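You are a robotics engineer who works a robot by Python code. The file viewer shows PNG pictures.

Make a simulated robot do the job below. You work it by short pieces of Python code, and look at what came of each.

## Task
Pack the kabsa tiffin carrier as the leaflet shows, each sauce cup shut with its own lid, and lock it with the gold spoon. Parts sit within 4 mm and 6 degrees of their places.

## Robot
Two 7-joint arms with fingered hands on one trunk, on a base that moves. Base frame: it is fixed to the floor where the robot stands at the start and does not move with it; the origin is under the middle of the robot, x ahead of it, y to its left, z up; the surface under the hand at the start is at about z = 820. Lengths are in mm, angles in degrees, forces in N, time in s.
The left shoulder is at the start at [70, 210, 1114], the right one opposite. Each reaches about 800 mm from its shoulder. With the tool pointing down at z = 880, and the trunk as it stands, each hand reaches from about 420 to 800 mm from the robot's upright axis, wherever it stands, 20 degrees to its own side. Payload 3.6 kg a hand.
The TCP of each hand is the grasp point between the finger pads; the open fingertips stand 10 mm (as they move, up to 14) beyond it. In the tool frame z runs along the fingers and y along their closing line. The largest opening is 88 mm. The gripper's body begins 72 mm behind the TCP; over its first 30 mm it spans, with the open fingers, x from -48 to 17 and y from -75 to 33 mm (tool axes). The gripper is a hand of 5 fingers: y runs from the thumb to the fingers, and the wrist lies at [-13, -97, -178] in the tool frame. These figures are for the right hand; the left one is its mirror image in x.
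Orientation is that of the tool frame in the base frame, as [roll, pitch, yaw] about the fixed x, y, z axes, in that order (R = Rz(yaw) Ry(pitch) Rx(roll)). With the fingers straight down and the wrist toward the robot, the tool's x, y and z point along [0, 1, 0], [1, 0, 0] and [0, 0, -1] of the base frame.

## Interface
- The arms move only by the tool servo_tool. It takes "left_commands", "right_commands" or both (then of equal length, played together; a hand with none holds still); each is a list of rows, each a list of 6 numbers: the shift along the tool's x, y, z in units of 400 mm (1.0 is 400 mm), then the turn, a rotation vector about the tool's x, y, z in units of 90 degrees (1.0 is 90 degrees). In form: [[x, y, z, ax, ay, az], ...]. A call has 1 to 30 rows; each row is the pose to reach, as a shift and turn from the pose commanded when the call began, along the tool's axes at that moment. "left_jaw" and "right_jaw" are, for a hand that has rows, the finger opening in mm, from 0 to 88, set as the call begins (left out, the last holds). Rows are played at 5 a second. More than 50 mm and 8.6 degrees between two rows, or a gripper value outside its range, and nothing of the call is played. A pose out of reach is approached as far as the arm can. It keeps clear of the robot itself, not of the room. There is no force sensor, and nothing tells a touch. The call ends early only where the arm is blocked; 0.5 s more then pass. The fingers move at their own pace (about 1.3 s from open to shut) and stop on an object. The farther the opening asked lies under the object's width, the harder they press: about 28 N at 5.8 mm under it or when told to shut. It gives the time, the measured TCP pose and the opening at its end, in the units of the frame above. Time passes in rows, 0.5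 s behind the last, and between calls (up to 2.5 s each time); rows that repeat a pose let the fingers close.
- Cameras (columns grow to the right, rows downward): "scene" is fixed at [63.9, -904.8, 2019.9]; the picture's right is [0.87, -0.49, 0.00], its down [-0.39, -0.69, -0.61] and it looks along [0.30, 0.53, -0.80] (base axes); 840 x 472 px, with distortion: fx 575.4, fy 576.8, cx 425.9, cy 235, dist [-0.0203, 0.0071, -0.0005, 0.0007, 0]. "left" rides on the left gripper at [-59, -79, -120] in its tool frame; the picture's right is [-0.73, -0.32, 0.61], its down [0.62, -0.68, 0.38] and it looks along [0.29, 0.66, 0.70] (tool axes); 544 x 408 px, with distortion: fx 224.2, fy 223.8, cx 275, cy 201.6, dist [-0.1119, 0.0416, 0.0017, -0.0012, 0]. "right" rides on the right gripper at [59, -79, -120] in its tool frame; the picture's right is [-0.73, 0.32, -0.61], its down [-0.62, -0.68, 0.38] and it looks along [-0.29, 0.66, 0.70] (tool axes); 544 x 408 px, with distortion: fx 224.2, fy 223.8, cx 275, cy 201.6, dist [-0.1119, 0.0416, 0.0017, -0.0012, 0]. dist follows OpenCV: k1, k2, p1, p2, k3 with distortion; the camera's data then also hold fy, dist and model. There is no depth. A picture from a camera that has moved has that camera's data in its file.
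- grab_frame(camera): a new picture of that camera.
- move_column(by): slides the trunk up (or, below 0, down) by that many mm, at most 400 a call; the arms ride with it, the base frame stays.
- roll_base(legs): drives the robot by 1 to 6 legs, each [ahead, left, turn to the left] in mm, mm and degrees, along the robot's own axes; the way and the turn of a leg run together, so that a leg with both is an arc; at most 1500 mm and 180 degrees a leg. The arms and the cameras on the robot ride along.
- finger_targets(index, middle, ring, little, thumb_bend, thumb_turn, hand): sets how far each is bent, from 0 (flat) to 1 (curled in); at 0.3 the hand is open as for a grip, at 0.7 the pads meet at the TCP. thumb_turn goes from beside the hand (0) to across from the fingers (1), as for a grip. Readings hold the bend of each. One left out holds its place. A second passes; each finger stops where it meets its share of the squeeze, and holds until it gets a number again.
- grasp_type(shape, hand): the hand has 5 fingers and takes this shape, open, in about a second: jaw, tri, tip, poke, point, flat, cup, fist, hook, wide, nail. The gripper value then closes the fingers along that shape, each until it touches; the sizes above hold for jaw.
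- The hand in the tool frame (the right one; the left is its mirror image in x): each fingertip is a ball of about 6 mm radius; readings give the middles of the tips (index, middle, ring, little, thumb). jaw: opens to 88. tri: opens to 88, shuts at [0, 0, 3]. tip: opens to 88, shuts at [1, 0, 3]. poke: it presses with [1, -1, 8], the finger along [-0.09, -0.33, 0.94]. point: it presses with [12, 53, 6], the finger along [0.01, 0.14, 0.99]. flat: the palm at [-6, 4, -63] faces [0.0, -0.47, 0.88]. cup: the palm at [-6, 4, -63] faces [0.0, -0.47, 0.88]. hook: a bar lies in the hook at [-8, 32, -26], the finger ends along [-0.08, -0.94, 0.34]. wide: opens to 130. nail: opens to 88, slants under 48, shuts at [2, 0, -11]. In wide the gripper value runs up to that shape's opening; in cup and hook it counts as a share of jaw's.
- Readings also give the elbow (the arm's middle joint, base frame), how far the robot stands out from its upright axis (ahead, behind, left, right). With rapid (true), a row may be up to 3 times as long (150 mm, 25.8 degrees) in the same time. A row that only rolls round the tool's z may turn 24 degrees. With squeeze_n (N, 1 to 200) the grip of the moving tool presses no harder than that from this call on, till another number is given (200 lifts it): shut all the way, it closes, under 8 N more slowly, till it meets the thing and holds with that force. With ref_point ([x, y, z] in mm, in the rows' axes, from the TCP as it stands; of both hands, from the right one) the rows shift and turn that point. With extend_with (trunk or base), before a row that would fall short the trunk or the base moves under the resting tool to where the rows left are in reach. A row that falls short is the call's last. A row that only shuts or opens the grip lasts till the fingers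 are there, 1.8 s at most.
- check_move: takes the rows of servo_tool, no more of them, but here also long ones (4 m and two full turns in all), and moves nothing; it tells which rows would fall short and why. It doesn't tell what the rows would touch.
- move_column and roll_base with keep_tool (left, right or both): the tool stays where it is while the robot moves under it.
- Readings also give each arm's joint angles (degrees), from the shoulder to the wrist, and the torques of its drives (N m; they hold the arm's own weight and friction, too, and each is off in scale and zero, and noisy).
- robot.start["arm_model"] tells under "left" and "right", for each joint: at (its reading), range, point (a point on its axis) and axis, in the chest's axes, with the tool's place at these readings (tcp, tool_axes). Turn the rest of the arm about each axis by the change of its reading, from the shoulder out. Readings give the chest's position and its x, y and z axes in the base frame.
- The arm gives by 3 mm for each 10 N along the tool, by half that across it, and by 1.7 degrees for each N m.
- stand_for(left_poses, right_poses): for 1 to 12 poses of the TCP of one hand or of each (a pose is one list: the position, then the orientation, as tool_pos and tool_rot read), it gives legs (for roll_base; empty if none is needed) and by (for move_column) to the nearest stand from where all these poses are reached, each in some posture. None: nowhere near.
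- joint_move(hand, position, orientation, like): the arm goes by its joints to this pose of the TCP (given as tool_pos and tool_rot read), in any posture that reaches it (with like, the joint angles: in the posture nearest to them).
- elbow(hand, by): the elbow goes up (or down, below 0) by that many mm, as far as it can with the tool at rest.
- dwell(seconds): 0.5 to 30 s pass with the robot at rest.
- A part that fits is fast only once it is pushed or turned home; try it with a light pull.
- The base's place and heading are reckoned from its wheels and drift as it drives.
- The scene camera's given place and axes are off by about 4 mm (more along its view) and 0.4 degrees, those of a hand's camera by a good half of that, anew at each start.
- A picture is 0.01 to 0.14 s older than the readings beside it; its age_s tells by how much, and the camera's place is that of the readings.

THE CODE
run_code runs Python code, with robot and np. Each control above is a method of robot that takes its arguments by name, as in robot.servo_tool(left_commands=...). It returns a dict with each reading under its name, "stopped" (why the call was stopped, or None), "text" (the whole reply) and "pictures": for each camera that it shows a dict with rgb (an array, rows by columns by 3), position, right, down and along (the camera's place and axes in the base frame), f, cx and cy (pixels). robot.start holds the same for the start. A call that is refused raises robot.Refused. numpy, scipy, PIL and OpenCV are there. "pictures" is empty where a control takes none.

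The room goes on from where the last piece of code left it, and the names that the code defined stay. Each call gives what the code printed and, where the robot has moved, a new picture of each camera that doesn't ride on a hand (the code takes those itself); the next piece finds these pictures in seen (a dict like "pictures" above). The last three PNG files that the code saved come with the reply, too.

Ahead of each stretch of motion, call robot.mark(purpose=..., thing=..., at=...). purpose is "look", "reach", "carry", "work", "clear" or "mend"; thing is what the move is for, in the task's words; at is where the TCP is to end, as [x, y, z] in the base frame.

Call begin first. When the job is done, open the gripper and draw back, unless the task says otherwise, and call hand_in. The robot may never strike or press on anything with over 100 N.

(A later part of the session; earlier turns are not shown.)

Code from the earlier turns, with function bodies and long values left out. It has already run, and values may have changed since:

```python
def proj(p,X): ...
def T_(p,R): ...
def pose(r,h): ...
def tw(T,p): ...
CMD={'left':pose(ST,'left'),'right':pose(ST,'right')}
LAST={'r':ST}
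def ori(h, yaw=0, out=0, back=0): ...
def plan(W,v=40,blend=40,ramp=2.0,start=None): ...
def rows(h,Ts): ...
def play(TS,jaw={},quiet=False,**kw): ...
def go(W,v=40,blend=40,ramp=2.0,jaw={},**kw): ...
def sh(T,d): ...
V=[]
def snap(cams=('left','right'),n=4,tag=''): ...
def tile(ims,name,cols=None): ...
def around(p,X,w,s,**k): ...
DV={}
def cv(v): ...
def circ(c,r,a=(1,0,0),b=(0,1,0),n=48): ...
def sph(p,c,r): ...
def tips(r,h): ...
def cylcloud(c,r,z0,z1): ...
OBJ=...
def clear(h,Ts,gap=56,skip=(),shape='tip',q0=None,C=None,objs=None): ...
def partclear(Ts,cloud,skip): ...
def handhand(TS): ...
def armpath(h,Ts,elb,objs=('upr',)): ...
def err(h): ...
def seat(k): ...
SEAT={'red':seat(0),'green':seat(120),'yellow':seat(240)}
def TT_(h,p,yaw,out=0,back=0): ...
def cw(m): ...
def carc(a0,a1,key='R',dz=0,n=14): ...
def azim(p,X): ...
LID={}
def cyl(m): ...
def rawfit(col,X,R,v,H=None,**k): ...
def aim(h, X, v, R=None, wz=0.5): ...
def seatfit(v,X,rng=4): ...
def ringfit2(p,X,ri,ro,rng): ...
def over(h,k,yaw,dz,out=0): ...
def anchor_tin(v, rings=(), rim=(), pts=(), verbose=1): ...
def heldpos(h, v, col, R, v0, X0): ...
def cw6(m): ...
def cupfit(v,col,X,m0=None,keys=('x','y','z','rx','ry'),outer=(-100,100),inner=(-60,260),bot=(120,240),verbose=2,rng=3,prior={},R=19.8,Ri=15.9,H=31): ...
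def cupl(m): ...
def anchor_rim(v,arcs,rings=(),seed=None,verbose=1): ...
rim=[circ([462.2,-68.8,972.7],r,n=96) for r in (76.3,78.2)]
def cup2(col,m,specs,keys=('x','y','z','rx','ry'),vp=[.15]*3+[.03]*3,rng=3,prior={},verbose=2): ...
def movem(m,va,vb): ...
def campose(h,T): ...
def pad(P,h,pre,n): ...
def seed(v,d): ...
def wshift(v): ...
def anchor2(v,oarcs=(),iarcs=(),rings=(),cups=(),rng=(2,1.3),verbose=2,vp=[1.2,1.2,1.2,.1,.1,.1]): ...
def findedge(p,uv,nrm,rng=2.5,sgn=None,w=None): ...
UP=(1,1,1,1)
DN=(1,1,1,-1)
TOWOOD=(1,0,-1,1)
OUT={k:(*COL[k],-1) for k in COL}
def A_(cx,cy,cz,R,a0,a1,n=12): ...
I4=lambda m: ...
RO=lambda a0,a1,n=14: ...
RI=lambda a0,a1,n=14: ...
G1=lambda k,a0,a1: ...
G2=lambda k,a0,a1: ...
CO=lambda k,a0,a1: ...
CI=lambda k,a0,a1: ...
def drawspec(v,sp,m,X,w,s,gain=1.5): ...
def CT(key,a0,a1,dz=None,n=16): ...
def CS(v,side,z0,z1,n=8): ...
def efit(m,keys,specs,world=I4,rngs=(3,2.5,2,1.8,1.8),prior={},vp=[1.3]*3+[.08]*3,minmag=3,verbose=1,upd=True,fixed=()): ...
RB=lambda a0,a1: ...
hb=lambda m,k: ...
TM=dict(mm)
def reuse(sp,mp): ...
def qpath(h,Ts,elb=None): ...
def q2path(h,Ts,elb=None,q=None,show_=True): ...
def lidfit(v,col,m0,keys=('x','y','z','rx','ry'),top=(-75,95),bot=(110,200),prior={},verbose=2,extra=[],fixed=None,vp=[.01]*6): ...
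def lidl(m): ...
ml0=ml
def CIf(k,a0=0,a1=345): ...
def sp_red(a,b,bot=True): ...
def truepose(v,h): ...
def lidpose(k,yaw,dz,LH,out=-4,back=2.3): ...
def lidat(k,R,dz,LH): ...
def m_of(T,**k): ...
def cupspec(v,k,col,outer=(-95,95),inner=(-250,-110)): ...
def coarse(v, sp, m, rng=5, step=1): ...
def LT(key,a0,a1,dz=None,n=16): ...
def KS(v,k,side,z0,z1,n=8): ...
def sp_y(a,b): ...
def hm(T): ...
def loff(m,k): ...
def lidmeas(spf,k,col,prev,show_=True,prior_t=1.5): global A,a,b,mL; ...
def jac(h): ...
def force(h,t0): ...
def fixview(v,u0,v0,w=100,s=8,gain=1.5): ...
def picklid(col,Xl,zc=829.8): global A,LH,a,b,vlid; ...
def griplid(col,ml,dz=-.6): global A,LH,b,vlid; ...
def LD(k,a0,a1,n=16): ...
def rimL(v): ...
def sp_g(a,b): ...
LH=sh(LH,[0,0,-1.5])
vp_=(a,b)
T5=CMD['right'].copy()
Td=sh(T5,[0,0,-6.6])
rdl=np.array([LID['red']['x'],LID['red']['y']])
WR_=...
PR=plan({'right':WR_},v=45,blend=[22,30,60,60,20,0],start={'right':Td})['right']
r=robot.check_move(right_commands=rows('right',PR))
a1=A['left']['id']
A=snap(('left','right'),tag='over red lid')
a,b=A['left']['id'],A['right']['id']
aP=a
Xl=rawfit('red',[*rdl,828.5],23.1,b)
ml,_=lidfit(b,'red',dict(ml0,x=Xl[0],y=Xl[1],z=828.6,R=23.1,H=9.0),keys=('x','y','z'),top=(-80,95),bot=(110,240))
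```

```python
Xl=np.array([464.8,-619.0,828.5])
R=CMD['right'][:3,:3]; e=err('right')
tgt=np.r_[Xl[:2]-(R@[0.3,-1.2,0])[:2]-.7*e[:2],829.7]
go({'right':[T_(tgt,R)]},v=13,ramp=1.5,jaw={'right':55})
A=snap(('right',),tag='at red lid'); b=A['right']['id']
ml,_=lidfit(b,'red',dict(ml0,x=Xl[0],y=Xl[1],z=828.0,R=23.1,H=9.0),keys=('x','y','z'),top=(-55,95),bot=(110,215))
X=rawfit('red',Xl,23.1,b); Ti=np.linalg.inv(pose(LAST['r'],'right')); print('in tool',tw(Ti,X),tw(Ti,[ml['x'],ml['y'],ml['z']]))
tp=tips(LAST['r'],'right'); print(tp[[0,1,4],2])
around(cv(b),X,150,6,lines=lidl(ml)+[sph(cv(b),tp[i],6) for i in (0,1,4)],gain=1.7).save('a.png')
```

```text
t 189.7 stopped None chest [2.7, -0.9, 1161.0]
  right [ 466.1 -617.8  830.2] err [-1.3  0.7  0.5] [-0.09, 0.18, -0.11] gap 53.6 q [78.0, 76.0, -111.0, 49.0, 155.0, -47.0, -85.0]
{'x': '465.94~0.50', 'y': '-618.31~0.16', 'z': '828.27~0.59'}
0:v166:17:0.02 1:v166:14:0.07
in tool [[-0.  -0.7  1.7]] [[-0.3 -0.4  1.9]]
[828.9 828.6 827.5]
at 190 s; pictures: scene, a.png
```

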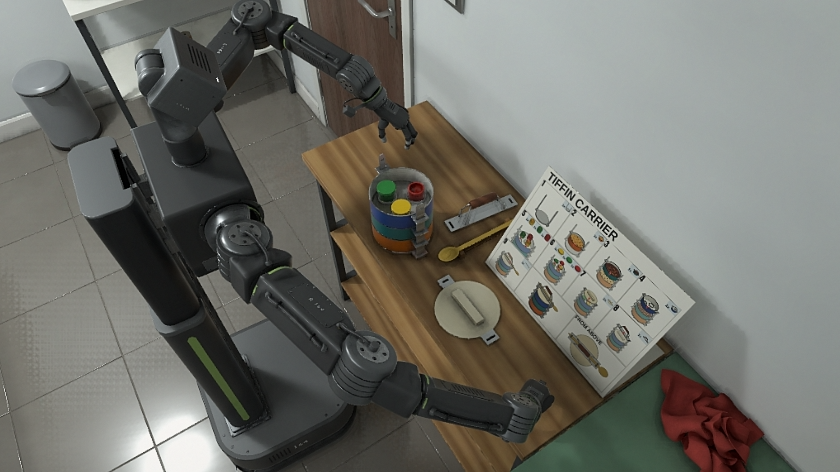

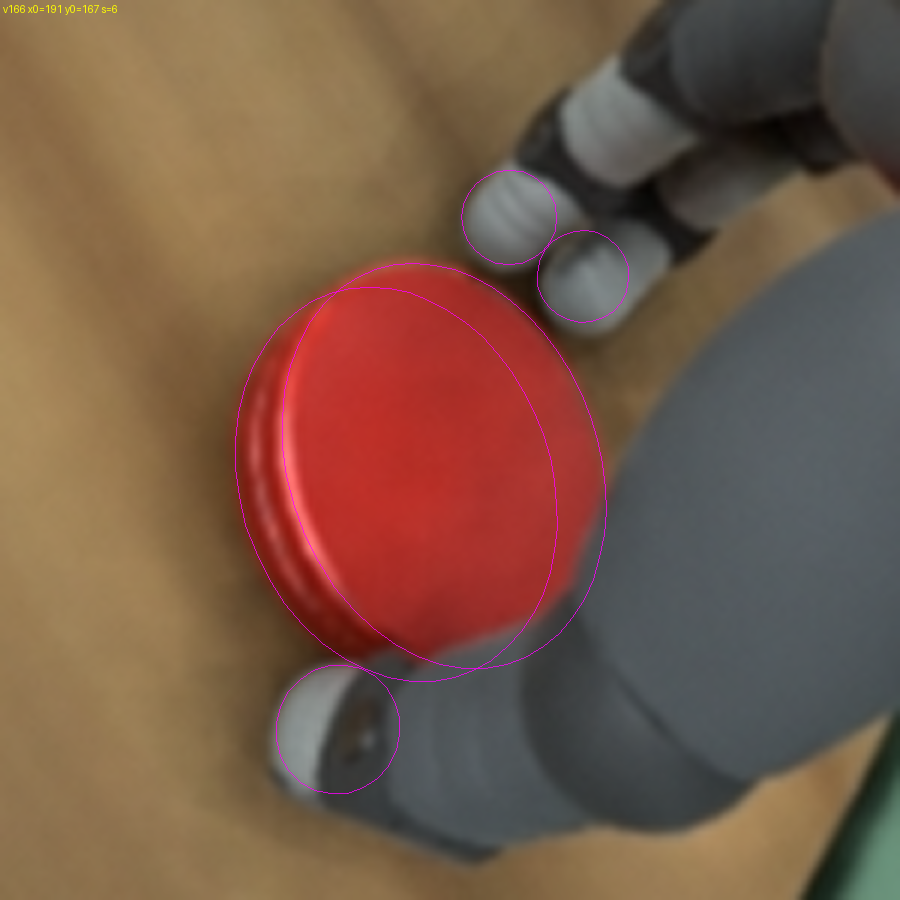

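```python
griplid('red',ml,dz=-.5)
for yaw in (90,97,104):
    Tg=lidat('red',ori('right',yaw,-3,2),9,LH); clear('right',[sh(Tg,[0,0,-13]),sh(Tg,[0,0,-19])],gap=60,shape='tri',skip=('red',))
Tg=sh(lidat('red',ori('right',99,-3,2),9,LH),[1,-2,0]); print(Tg[:3,3],(Tg@LH)[:3,2]*57.3)
T0=CMD['right'].copy()
PR=plan({'right':[sh(T0,[0,0,40]),TT_('right',[525,-440,950],45,-3,2),TT_('right',[545,-220,1055],78,-3,2),sh(Tg,[10,-15,72]),sh(Tg,[0,0,35]),Tg]},v=45,blend=[25,60,50,30,15,0])['right']
clear('right',PR,gap=47,shape='tri',skip=('red',)); q2path('right',PR); partclear(PR,tw(LH,cylcloud([0,0],23.3,-9,0)),('red',)); handhand({'left':[CMD['left']]*len(PR),'right':PR})
armpath('right',PR,1085,('upr','leaf'))
r=robot.check_move(right_commands=rows('right',PR)); print(r['text'][:60])
```

```text
t 191.3 stopped None chest [2.5, -1.6, 1161.3]
  right [ 465.8 -618.2  830.1] err [-1.6  0.3  0.9] [-0.27, 0.32, -0.12] gap 39.3 q [72.0, 77.0, -103.0, 49.0, 151.0, -48.0, -83.0]
{'x': '464.90~0.36', 'y': '-620.01~0.17', 'z': '828.30~0.41'}
0:v167:16:-0.08 1:v167:14:0.02
LH [-1.1 -1.7  1.8] [[8.0, 22.8, 3.1], [-7.3, 22.9, 2.5], [-0.3, -30.2, 2.4]]
right 7:middle/blue 7:middle/blue
right 10:middle/blue 10:thumb/blue
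right 9:thumb/blue 7:thumb/blue
[503.4 -68.4 979.9] [ 0.2 -0.4 57.3]
right . . . . . . . . . . . . . . . . 20:middle/blue 15:middle/blue
77/m14 80/m22 82/m30 82/m31 81/m30 79/m28 77/m26 74/m24 71/m21 67/m19 62/m17 57/m15 52/m14 47/m14 42/m14 40/m18 40/m21 39/m22 end [93, 39, -96, 93, 122, -59, -56]
130:leaf 131:leaf 125:leaf 120:leaf 116:leaf 113:leaf 113:leaf 115:leaf 119:leaf 123:leaf 101:upr 72:upr 48:upr 39:upr 53:upr 40:blue 13:blue 11:blue
[639, 624, 583, 542, 501, 460, 420, 380, 340, 298, 258, 218, 176, 137, 97, 65, 67, 66]
right 1085 263 274 269 262 254 247 242 238 234 231 226 218 199 177 157 120 92 85
every row is in reach
right fingertips at the last pose, as
at 191 s; pictures: scene, a.png
```

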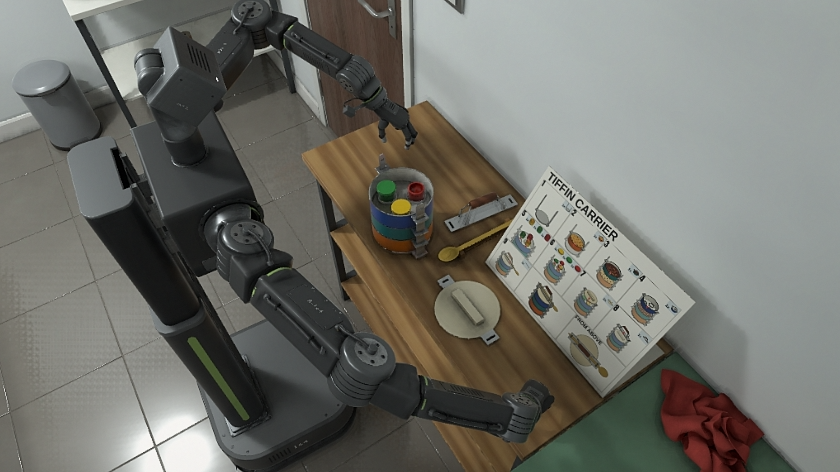

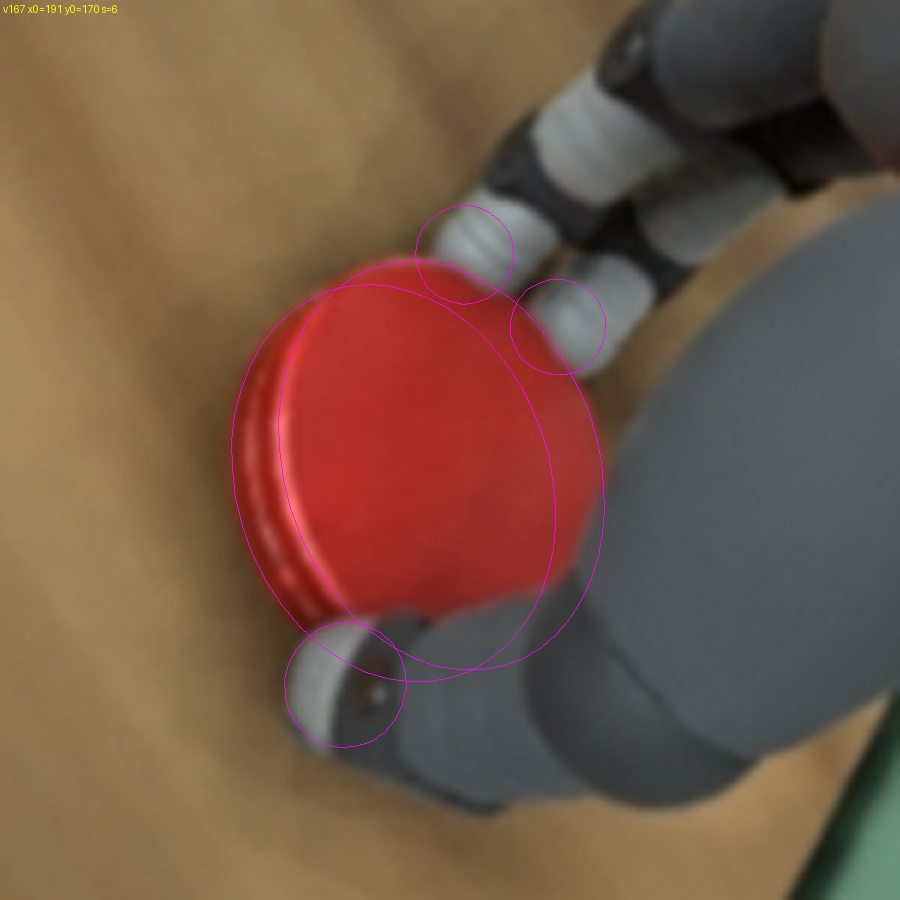

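```python
Tg=sh(lidat('red',ori('right',97,-3,2),9,LH),[1,-2,0])
PR=plan({'right':[sh(T0,[0,0,40]),TT_('right',[525,-440,950],45,-3,2),TT_('right',[545,-220,1055],78,-3,2),sh(Tg,[10,-15,72]),sh(Tg,[0,0,35]),Tg]},v=45,blend=[25,60,50,30,15,0])['right']
robot.mark(purpose='carry',thing='red lid',at=Tg[:3,3].round(1).tolist())
play({'right':PR})
A=snap(('left','right'),tag='rlid over'); a,b=A['left']['id'],A['right']['id']; DV[a]=DV[aP].copy()
TM.update(glx=439,gly=-34)
aa=azim(cv(aP),SEAT['yellow']); ag=azim(cv(aP),SEAT['green'])
sp=cupspec(aP,'r','red')+[(aP,LD('y',aa-95,aa+95),OUT['yellow'],.25),(aP,LD('g',ag-100,ag+100),OUT['green'],.25)]+rimL(aP)
m=efit(TM,['glx','gly','rcx','rcy'],sp,verbose=2,vp=[2.5]*3+[.1]*3,prior={'rcx':(TM['rcx'],.3),'rcy':(TM['rcy'],.3)}); TM.update(glx=m['glx'],gly=m['gly'])
ml=m_of(pose(LAST['r'],'right')@LH,R=23.1,Rb=23.3,H=9.0)
cl=[circ([TM[k+'cx'],TM[k+'cy'],TM['cz']],r) for k in 'r' for r in (16.5,19.9)]+[circ([TM[k+'lx'],TM[k+'ly'],965],23.1) for k in 'yg']
L=lidl(ml)+rim+cl
around(cv(a),[462,-68,955],240,5,gain=1.6,lines=L).save('a.png')
around(cv(b),[465,-68,960],300,4,gain=1.6,lines=L).save('b.png')
```

```text
t 196.2 stopped None chest [3.3, -0.7, 1162.9]
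  right [501.6 -69.4 978.7] err [-1.8 -1.  -1.2] [-0.1, -0.01, -0.3] gap 38.5 q [94.0, 41.0, -96.0, 95.0, 120.0, -57.0, -53.0]
{'glx': '439.21~0.19', 'gly': '-33.53~0.26', 'rcx': '503.90~0.19', 'rcy': '-67.77~0.20'}
0:v164:16:0.12 1:v164:24:0.04 2:v164:16:0.04 3:v164:16:-0.07 4:v164:10:-0.25 5:v164:1:-0.30 6:v164:10:0.31 7:v164:4:0.70 8:v164:4:-0.38
164 [0.02, 0.09, -0.04] [-1.   1.3 -0.6]
at 196 s; pictures: scene, a.png, b.png
```

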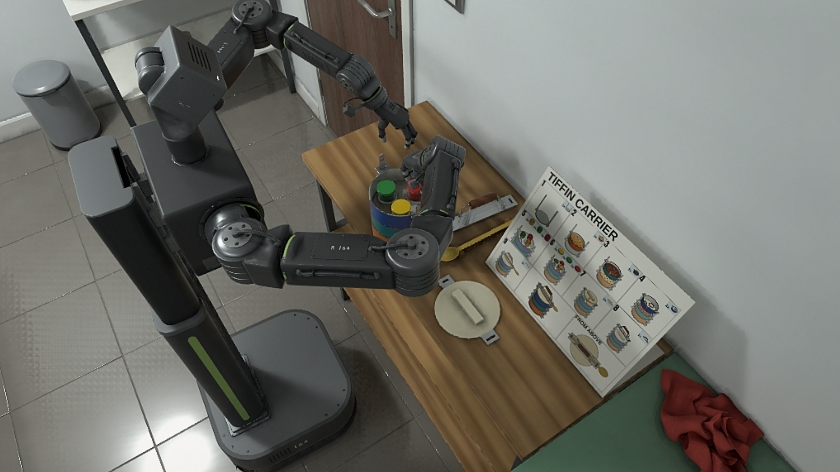

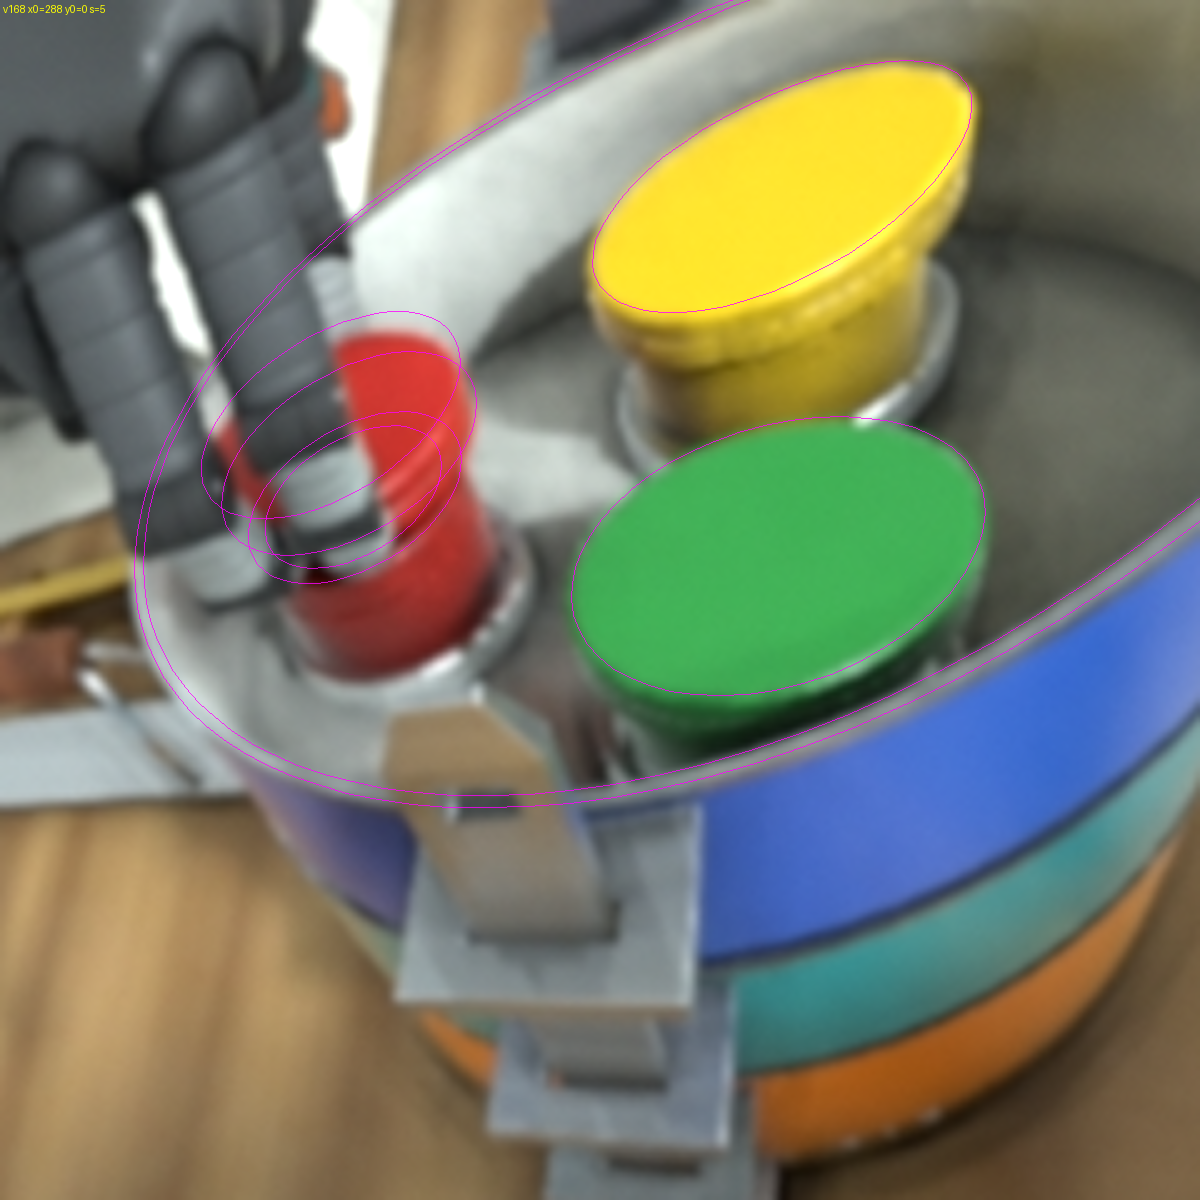

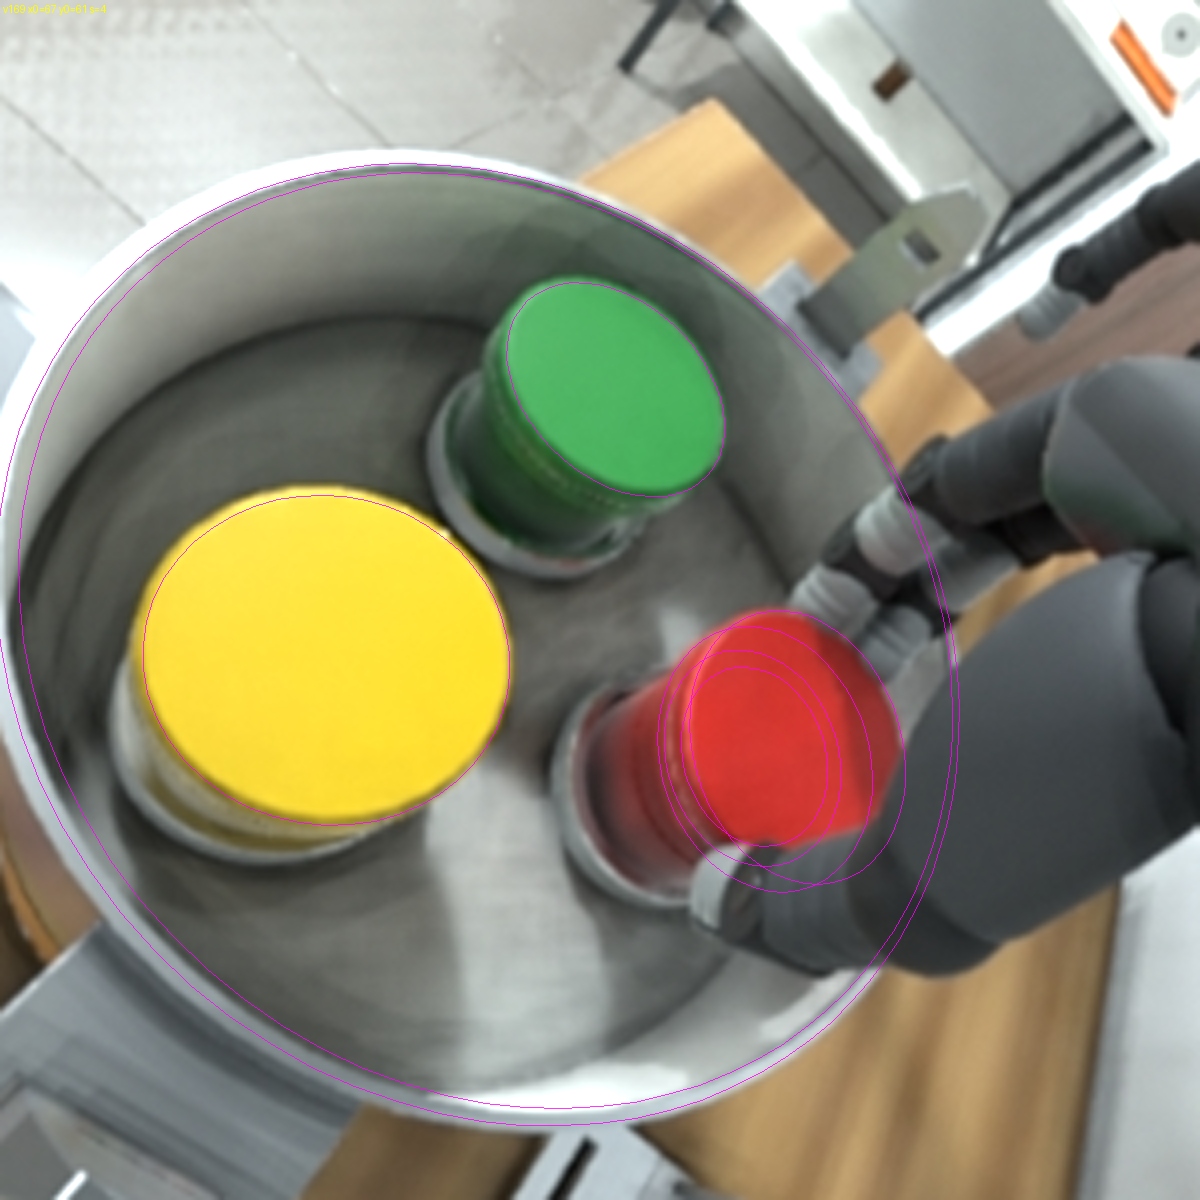

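```python
def sp_r(a,b):
    an=rimL(a)
    for v in (a,b):
        for k,col in (('y','yellow'),('g','green')):
            az=azim(cv(v),SEAT[col]); an.append((v,LD(k,az-95,az+95),OUT[col],.25))
    an+=[(b,RI(120,200),UP,.3),(b,G1('r',170,265),UP,.4),(b,RO(-60,-35),TOWOOD,.4)]
    az=azim(cv(b),SEAT['red']); aa=azim(cv(a),SEAT['red'])
    an+=[(a,KS(a,'r',1,10,22),OUT['red'],.3),(b,KS(b,'r',-1,12,22),OUT['red'],.3)]
    ld=[(b,LT('lR',az-45,az+95),OUT['red'],.25),(a,LT('lR',aa-90,aa-15,n=10),OUT['red'],.25),(a,LT('lRb',aa-120,aa-90,'lH',6),OUT['red'],.3),(b,LT('lRb',az+95,az+125,'lH',6),OUT['red'],.3),(b,LT('lR',az+130,az+205),DN,.6)]
    return an,ld
an,ld=sp_r(a,b); print(coarse(a,an,TM,4),coarse(b,an,TM,4))
efit(TM,[],an,verbose=2,vp=[2.5]*3+[.1]*3)
m0=dict(TM,**hm(truepose(b,'right')@LH))
m1=efit(m0,['hx','hy','hz','hrx','hry'],ld,prior={'hrx':(m0['hrx'],1.2),'hry':(m0['hry'],1.2)},fixed=(a,b),verbose=2,rngs=(3,3,2.5,2,1.8))
print(loff(m0,'r'),loff(m1,'r'))
tile([drawspec(v,an+ld,m1,SEAT['red']+[0,0,30],110,8,gain=1.3) for v in (a,b)],'a.png')
```

```text
[0. 3. 1.] [ 1.  1. -2.]
{}
0:v168:9:-0.23 1:v168:1:0.12 2:v168:10:0.28 3:v168:8:0.37 4:v168:10:0.19 5:v168:16:-0.04 6:v168:16:-0.03 7:v169:16:-0.31 8:v169:16:0.53 9:v169:14:-0.08 10:v169:7:0.06 11:v169:10:-0.27 12:v168:8:0.37 13:v169:8:-0.30
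168 [0.02, 0.04, -0.03] [-0.5  2.6  0.1]
169 [0.03, 0.09, 0.06] [ 0.8  0.6 -2.2]
{'hx': '503.61~0.13', 'hy': '-69.91~0.22', 'hz': '974.17~0.14', 'hrx': '-0.20~0.63', 'hry': '-0.45~0.74'}
0:v169:14:0.17 1:v168:9:-0.04 2:v168:6:0.51 3:v169:6:-0.16 4:v169:16:-0.29
[ 0.  -2.2  5.7] [-0.2 -2.1  5.1]
at 196 s; pictures: a.png
```

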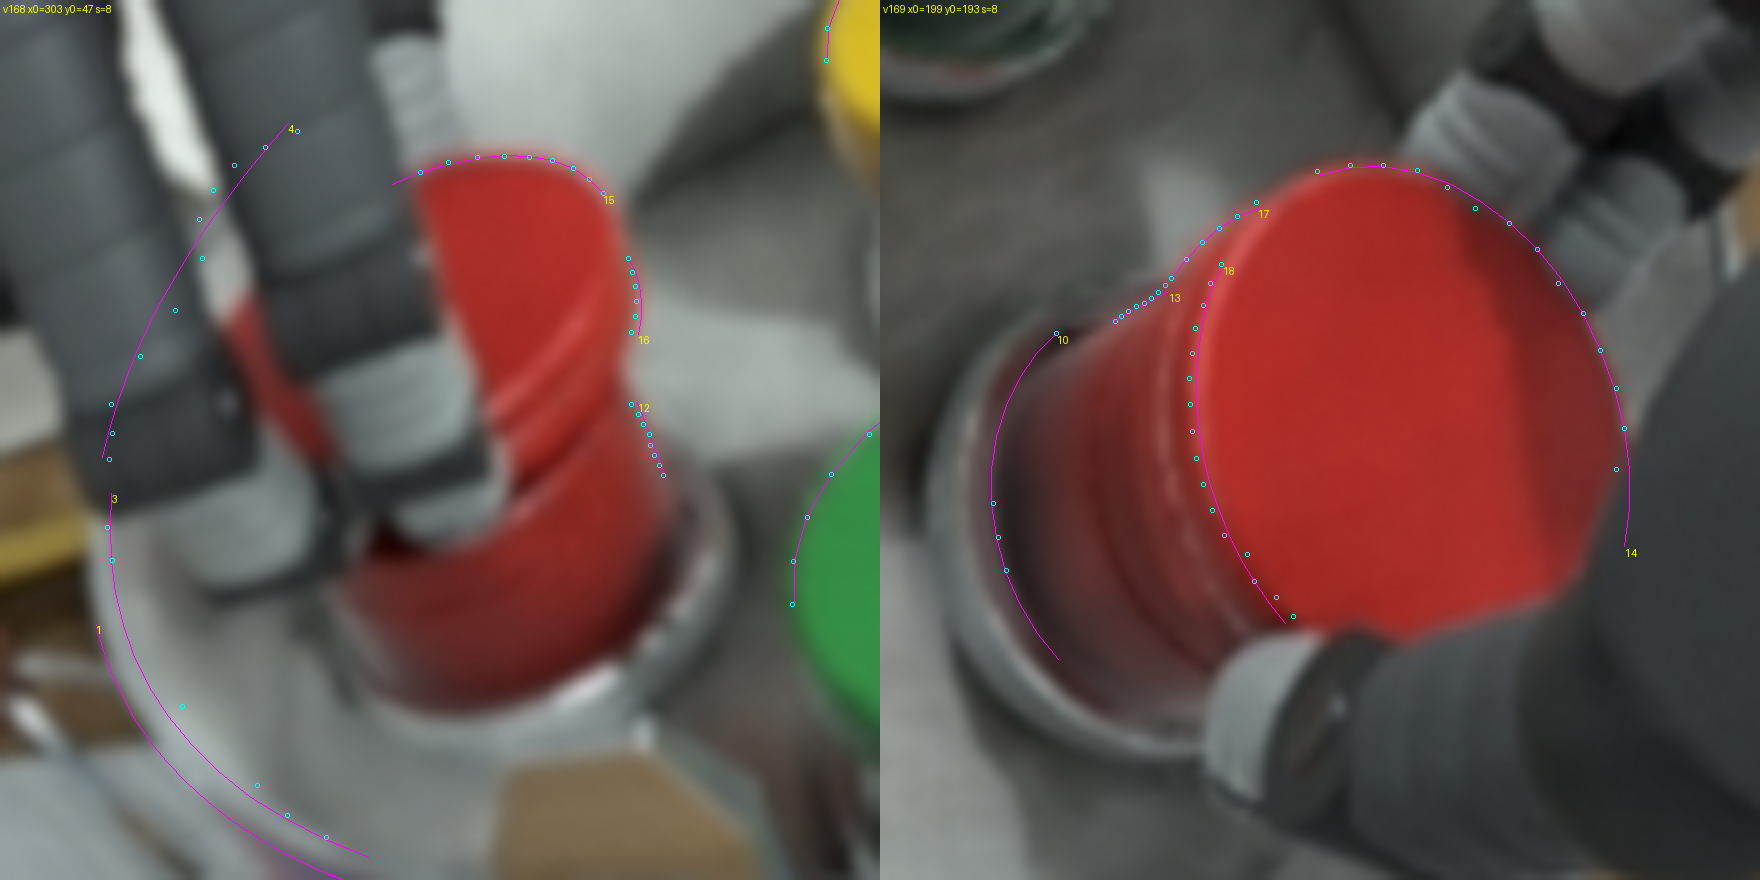

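```python
LH=np.linalg.inv(truepose(b,'right'))@cw6(dict(x=m1['hx'],y=m1['hy'],z=m1['hz']+.2,rx=m1['hrx'],ry=m1['hry']))
T0=CMD['right'].copy()
play({'right':[sh(T0,[.2,1.7,-1]),sh(T0,[.2,2.2,-3])]})
def sp_r2(a,b):
    an,ld=sp_r(a,b); return an[:3]+an[5:10]+an[11:12],ld
lidmeas(sp_r2,'r','red',None,prior_t=1.2); vh=(a,b)
```

```text
t 197.0 stopped None chest [3.3, -0.7, 1162.9]
  right [502.  -65.8 974.3] err [-1.6  0.4 -2.6] [-0.1, -0.01, -0.3] gap 38.6 q [93.0, 40.0, -96.0, 95.0, 120.0, -56.0, -53.0]
shift [-0.6  2.3 -0.2] [-0.8  1.1 -2. ]
{'hx': '503.41~0.13', 'hy': '-67.04~0.21', 'hz': '970.80~0.14', 'hrx': '-0.26~0.63', 'hry': '-0.79~0.74'}
rigid [-1.5  2.   1.1] fit [-0.3  0.7  1.7] true TCP - cmd [-2.4  1.7 -4.5]
at 197 s; pictures: scene, a.png
```

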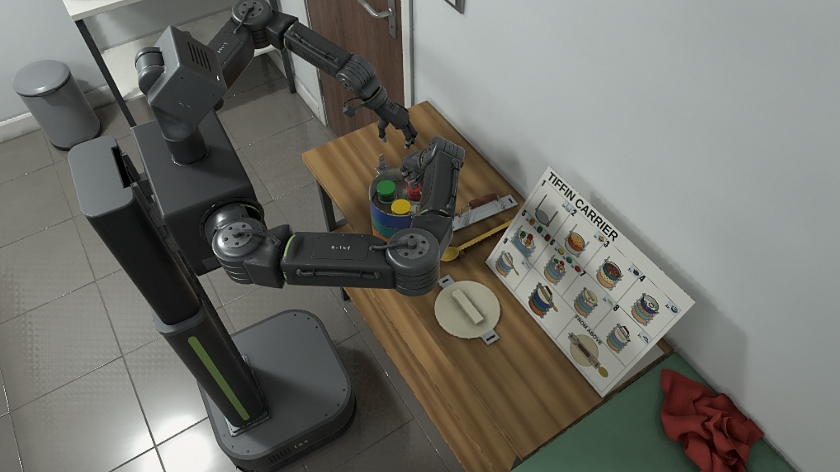

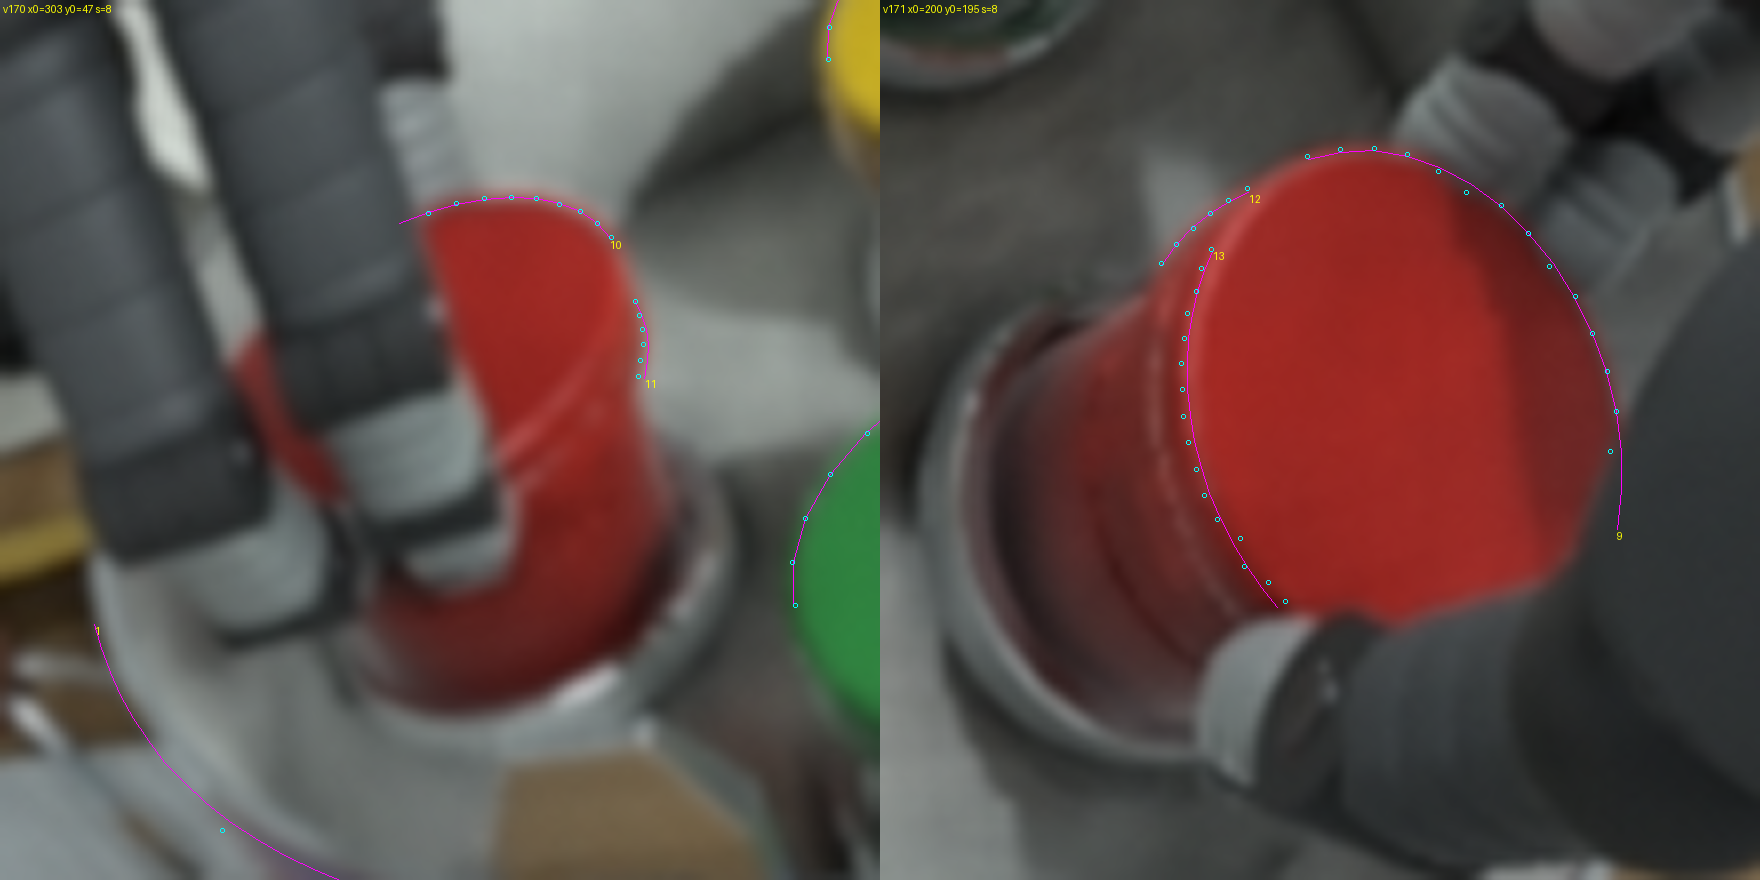

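```python
T0=CMD['right'].copy(); tq0=np.array(LAST['r']['right_joint torques'])
robot.mark(purpose='work',thing='red lid',at=sh(T0,[.4,-.7,-14.5])[:3,3].round(1).tolist())
play({'right':[sh(T0,[.4,-.7,-z]) for z in (1.0,3.3,6,9,12,14.5)]},jaw={'right':0},squeeze_n=20)
print(force('right',tq0))
LH0=LH.copy(); LH=sh(LH,[0,0,-2.5])
lidmeas(sp_r2,'r','red',None,prior_t=2,show_=False)
an,ld=sp_r2(a,b)
m1=efit(dict(TM,hx=503.8,hy=-67.8,hz=965,hrx=0,hry=0),['hx','hy','hz','hrx','hry'],ld,prior={'hrx':(0,4),'hry':(0,4)},fixed=(a,b),verbose=2); print(loff(m1,'r'))
tile([drawspec(v,an+ld,m1,SEAT['red']+[0,0,30],110,8,gain=1.5) for v in (a,b)],'a.png')
```

```text
t 198.5 stopped None chest [2.5, 0.3, 1163.1]
  right [502.2 -66.7 967.5] err [-1.8  0.2  5.1] [-0.08, -0.21, -0.4] gap 33.7 q [92.0, 40.0, -96.0, 95.0, 119.0, -56.0, -54.0]
(array([ 1.1, -0.8, -9.5]), array([-4.3,  0.5, -3.2, -0.7, -0.7, -0.8, -0.2]))
shift [ 0.1  2.1 -0.7] [ 0.2  0.7 -2.3]
{'hx': '503.62~0.15', 'hy': '-67.20~0.23', 'hz': '964.08~0.14', 'hrx': '-1.36~0.71', 'hry': '-1.22~0.87'}
rigid [-0.4  0.5 -3.6] fit [-0.   0.4 -5. ] true TCP - cmd [-1.6  1.   2.9]
{'hx': '503.63~0.15', 'hy': '-67.18~0.23', 'hz': '964.07~0.15', 'hrx': '-1.43~0.75', 'hry': '-1.09~0.95'}
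0:v173:14:0.16 1:v172:9:-0.05 2:v172:6:0.61 3:v173:6:-0.12 4:v173:16:-0.25
[-0.1  0.4 -5. ]
at 198 s; pictures: scene, a.png
```

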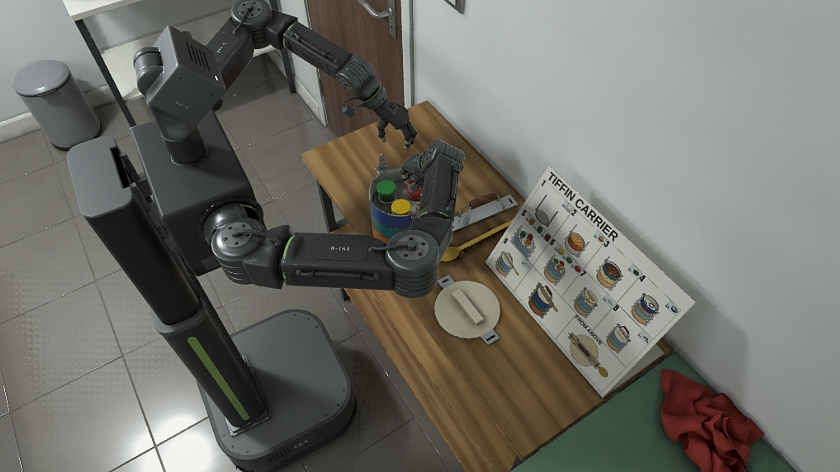

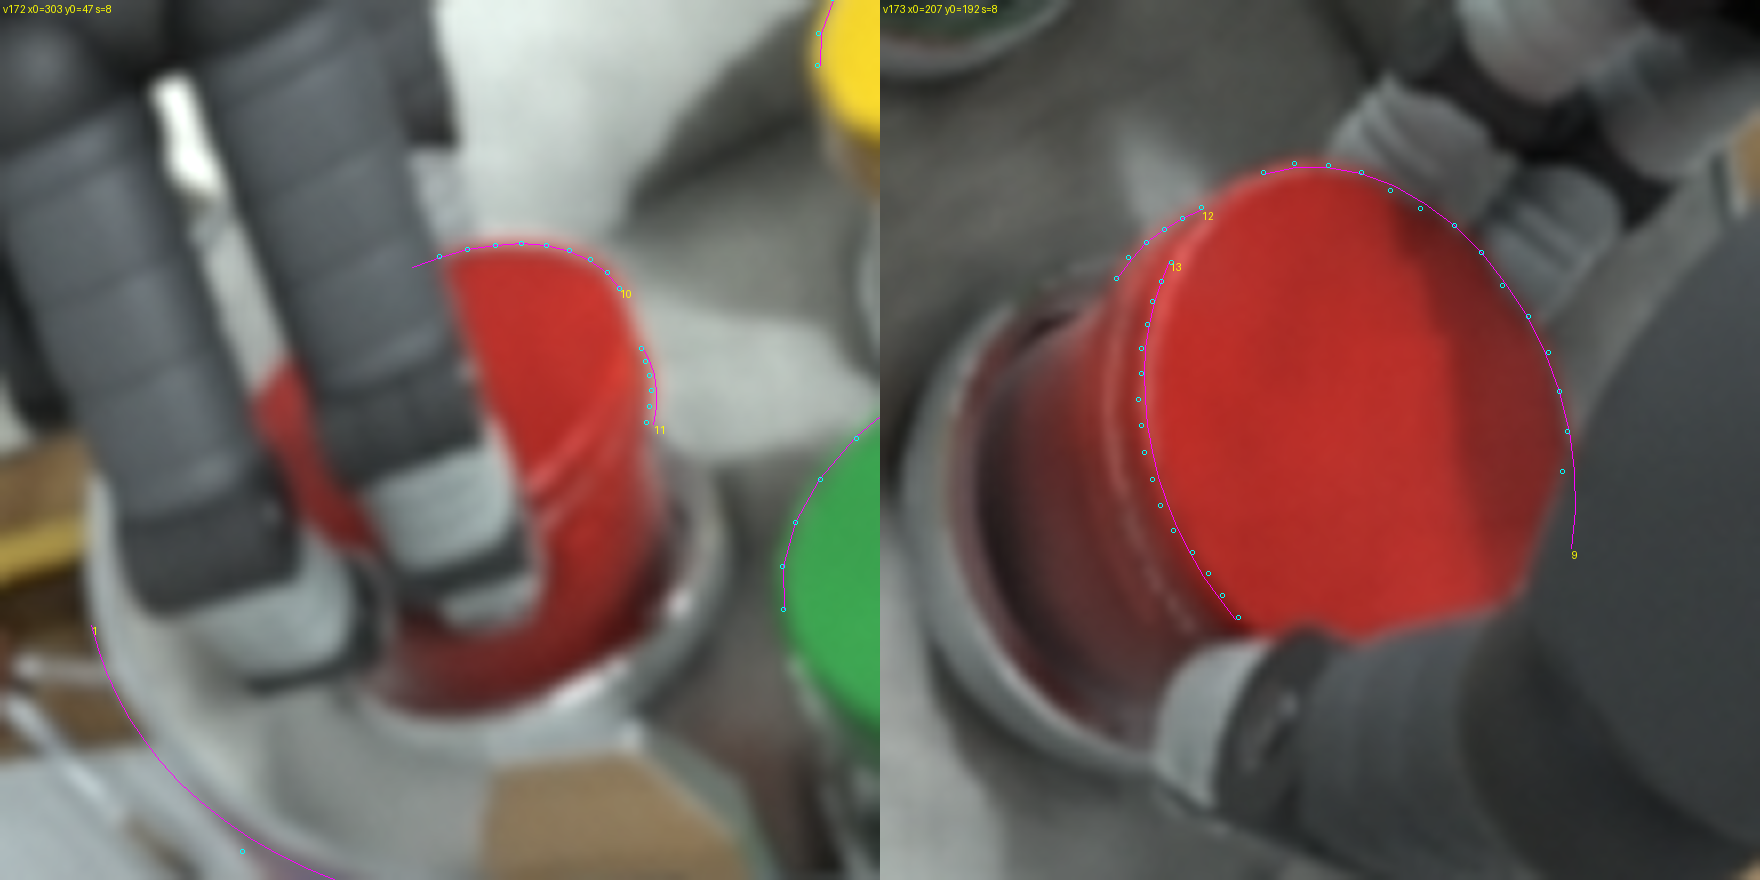

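```python
vp_=(a,b); T3=CMD['right'].copy()
play({'right':[sh(T3,[0,0,z]) for z in (4,8,11.5,14)]},jaw={'right':0},squeeze_n=14)
A=snap(('left','right'),n=8,tag='rlid pull'); a,b=A['left']['id'],A['right']['id']; DV[a]=DV[vp_[0]].copy(); DV[b]=DV[vp_[1]].copy()
tile([fixview(vh[0],310,55,gain=2),fixview(a,310,55,gain=2),fixview(vh[1],198,200,gain=2.5),fixview(b,198,200,gain=2.5)],'a.png',2)
```

```text
t 199.8 stopped None chest [3.6, 0.3, 1162.8]
  right [503.1 -65.4 975.5] err [-0.9  1.5 -0.9] [-0.2, -0.03, -0.41] gap 35.6 q [93.0, 40.0, -96.0, 95.0, 119.0, -57.0, -53.0]
at 200 s; pictures: scene, a.png
```

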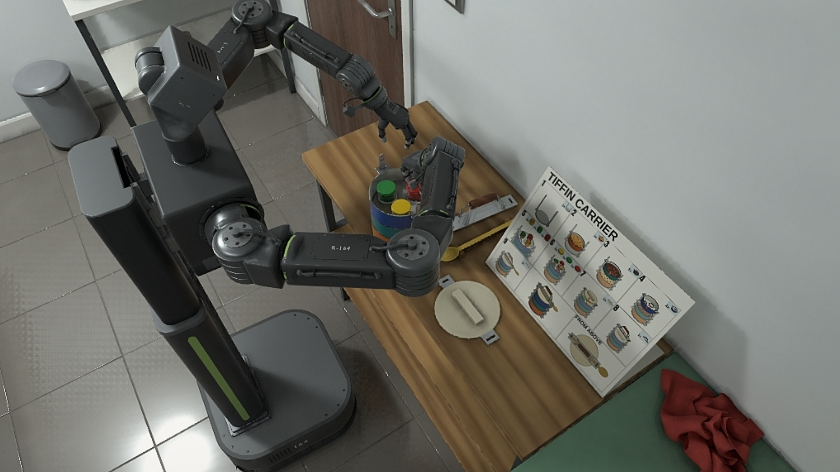

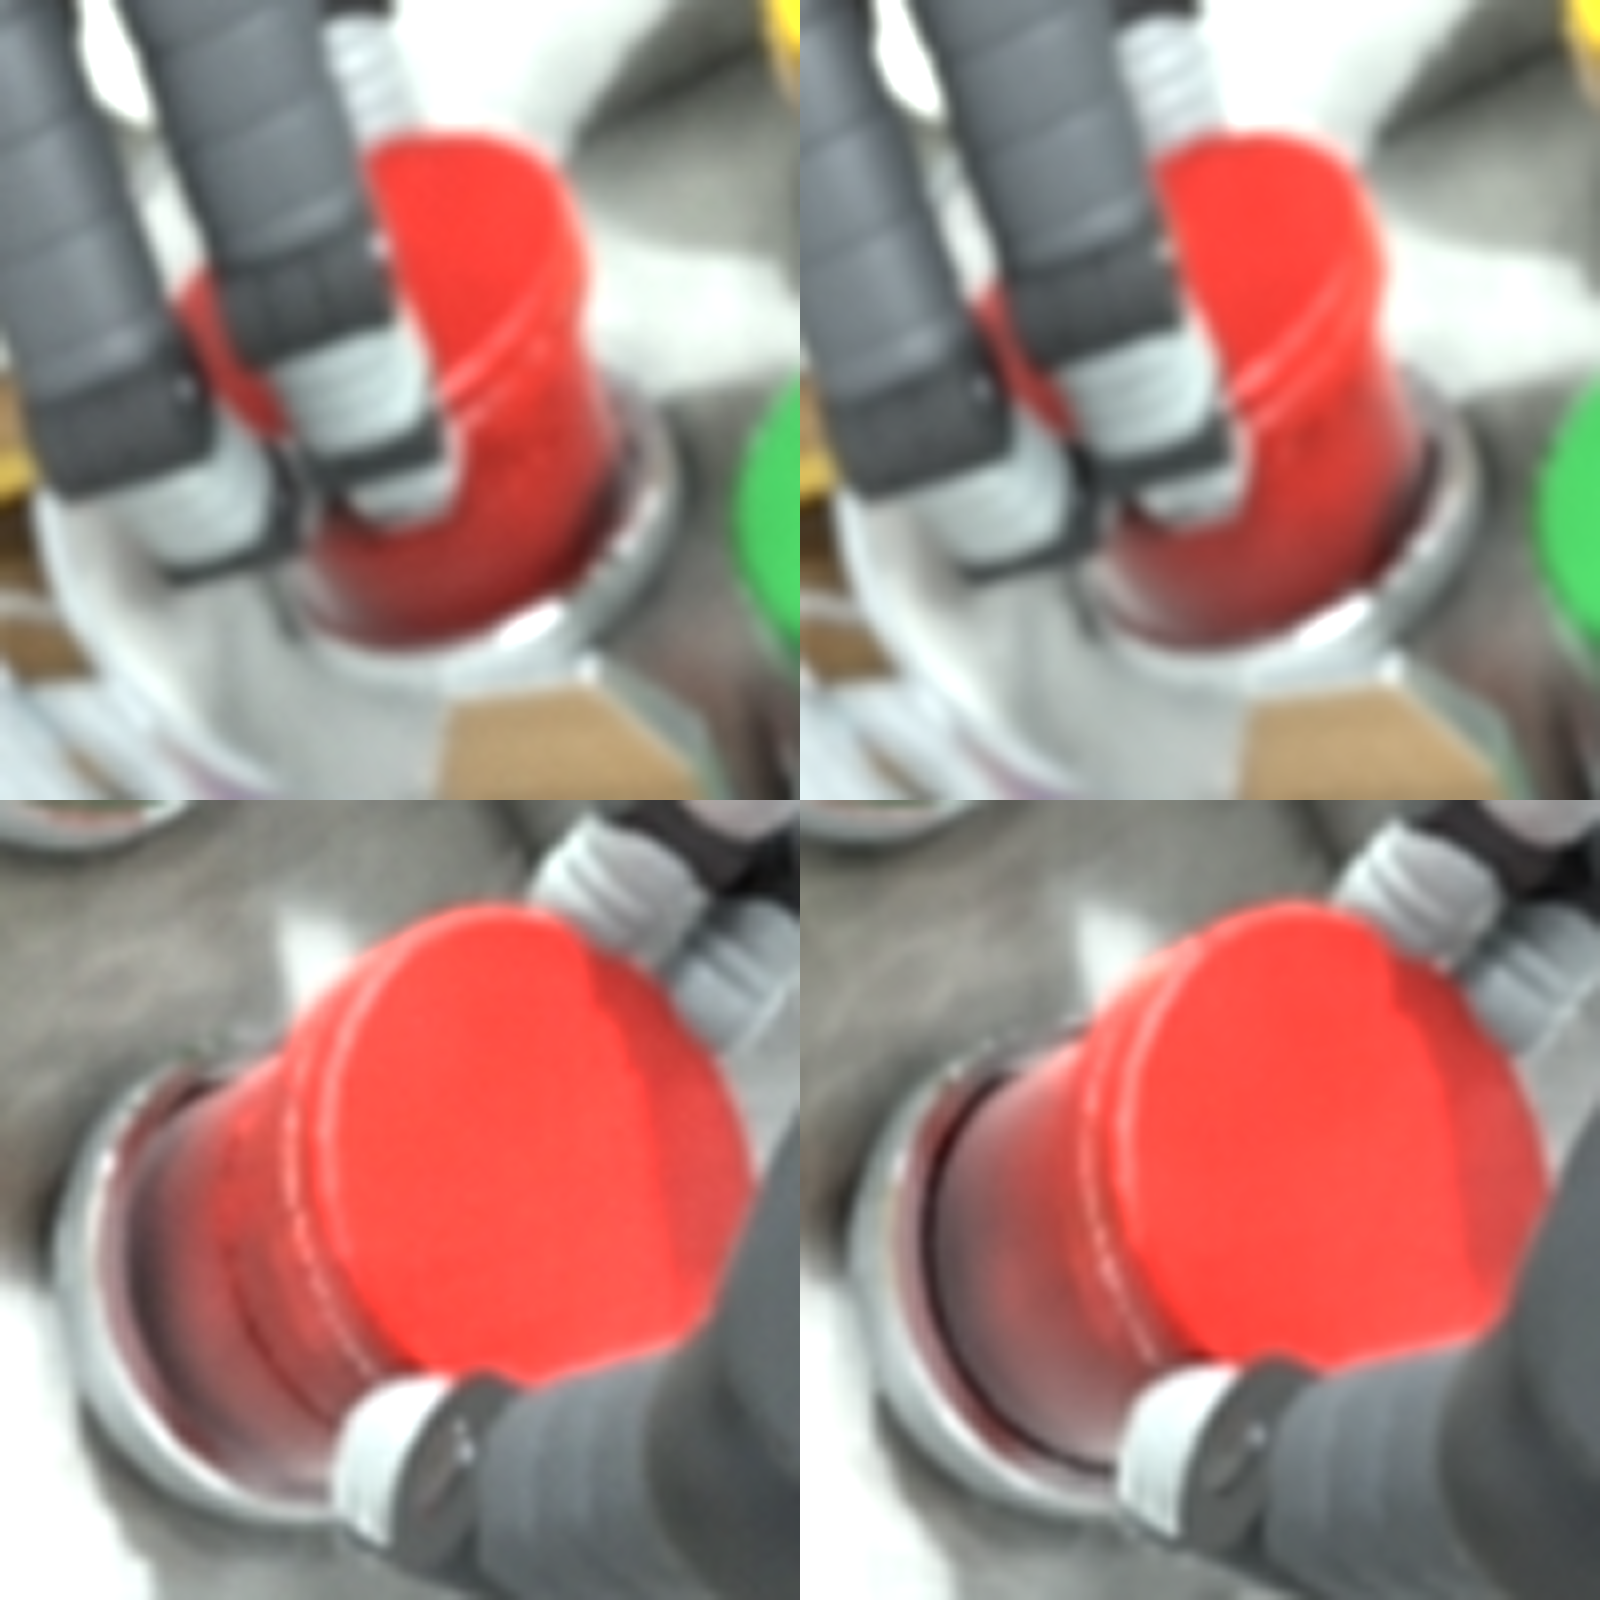

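```python
T5=CMD['right'].copy(); Td=sh(T5,[0,0,-6.8])
play({'right':[sh(T5,[0,0,-3.4]),Td]})
A=snap(('left',),tag='rlid down'); a1=A['left']['id']; DV[a1]=DV[a].copy()
tile([fixview(vp_[0],310,55,gain=1.6),fixview(a1,310,55,gain=1.6)],'a.png',2)
cc=np.array([484.7,-354,828])
for v in (107,111,113,121,132,137,123,152): 
    print(v,V[v]['cam'],cv(v)['position'],np.round(proj(cv(v),cc)[0]))
tile([around(cv(114),cc,150,6),around(cv(113),cc,150,6)],'b.png')
```

```text
t 200.5 stopped None chest [3.3, 0.2, 1162.9]
  right [502.8 -66.2 968.5] err [-1.2  0.7 -1.1] [-0.2, -0.03, -0.41] gap 36.1 q [92.0, 40.0, -96.0, 95.0, 119.0, -56.0, -53.0]
107 right [ 365.7 -302.5 1160.4] [202. 282.]
111 left [ 361.2 -122.1 1083. ] [396.  86.]
113 left [ 361.2 -122.9 1081.6] [398.  85.]
121 right [ 342.4  -25.2 1067.1] [361. 523.]
132 right [ 382.1 -259.  1156. ] [185. 345.]
137 right [ 362.2  -43.8 1087.7] [326. 342.]
123 right [ 343.2 -544.1  977.9] [267. 129.]
152 right [ 457.1 -481.5  975.2] [-27.  77.]
at 201 s; pictures: scene, a.png, b.png
```

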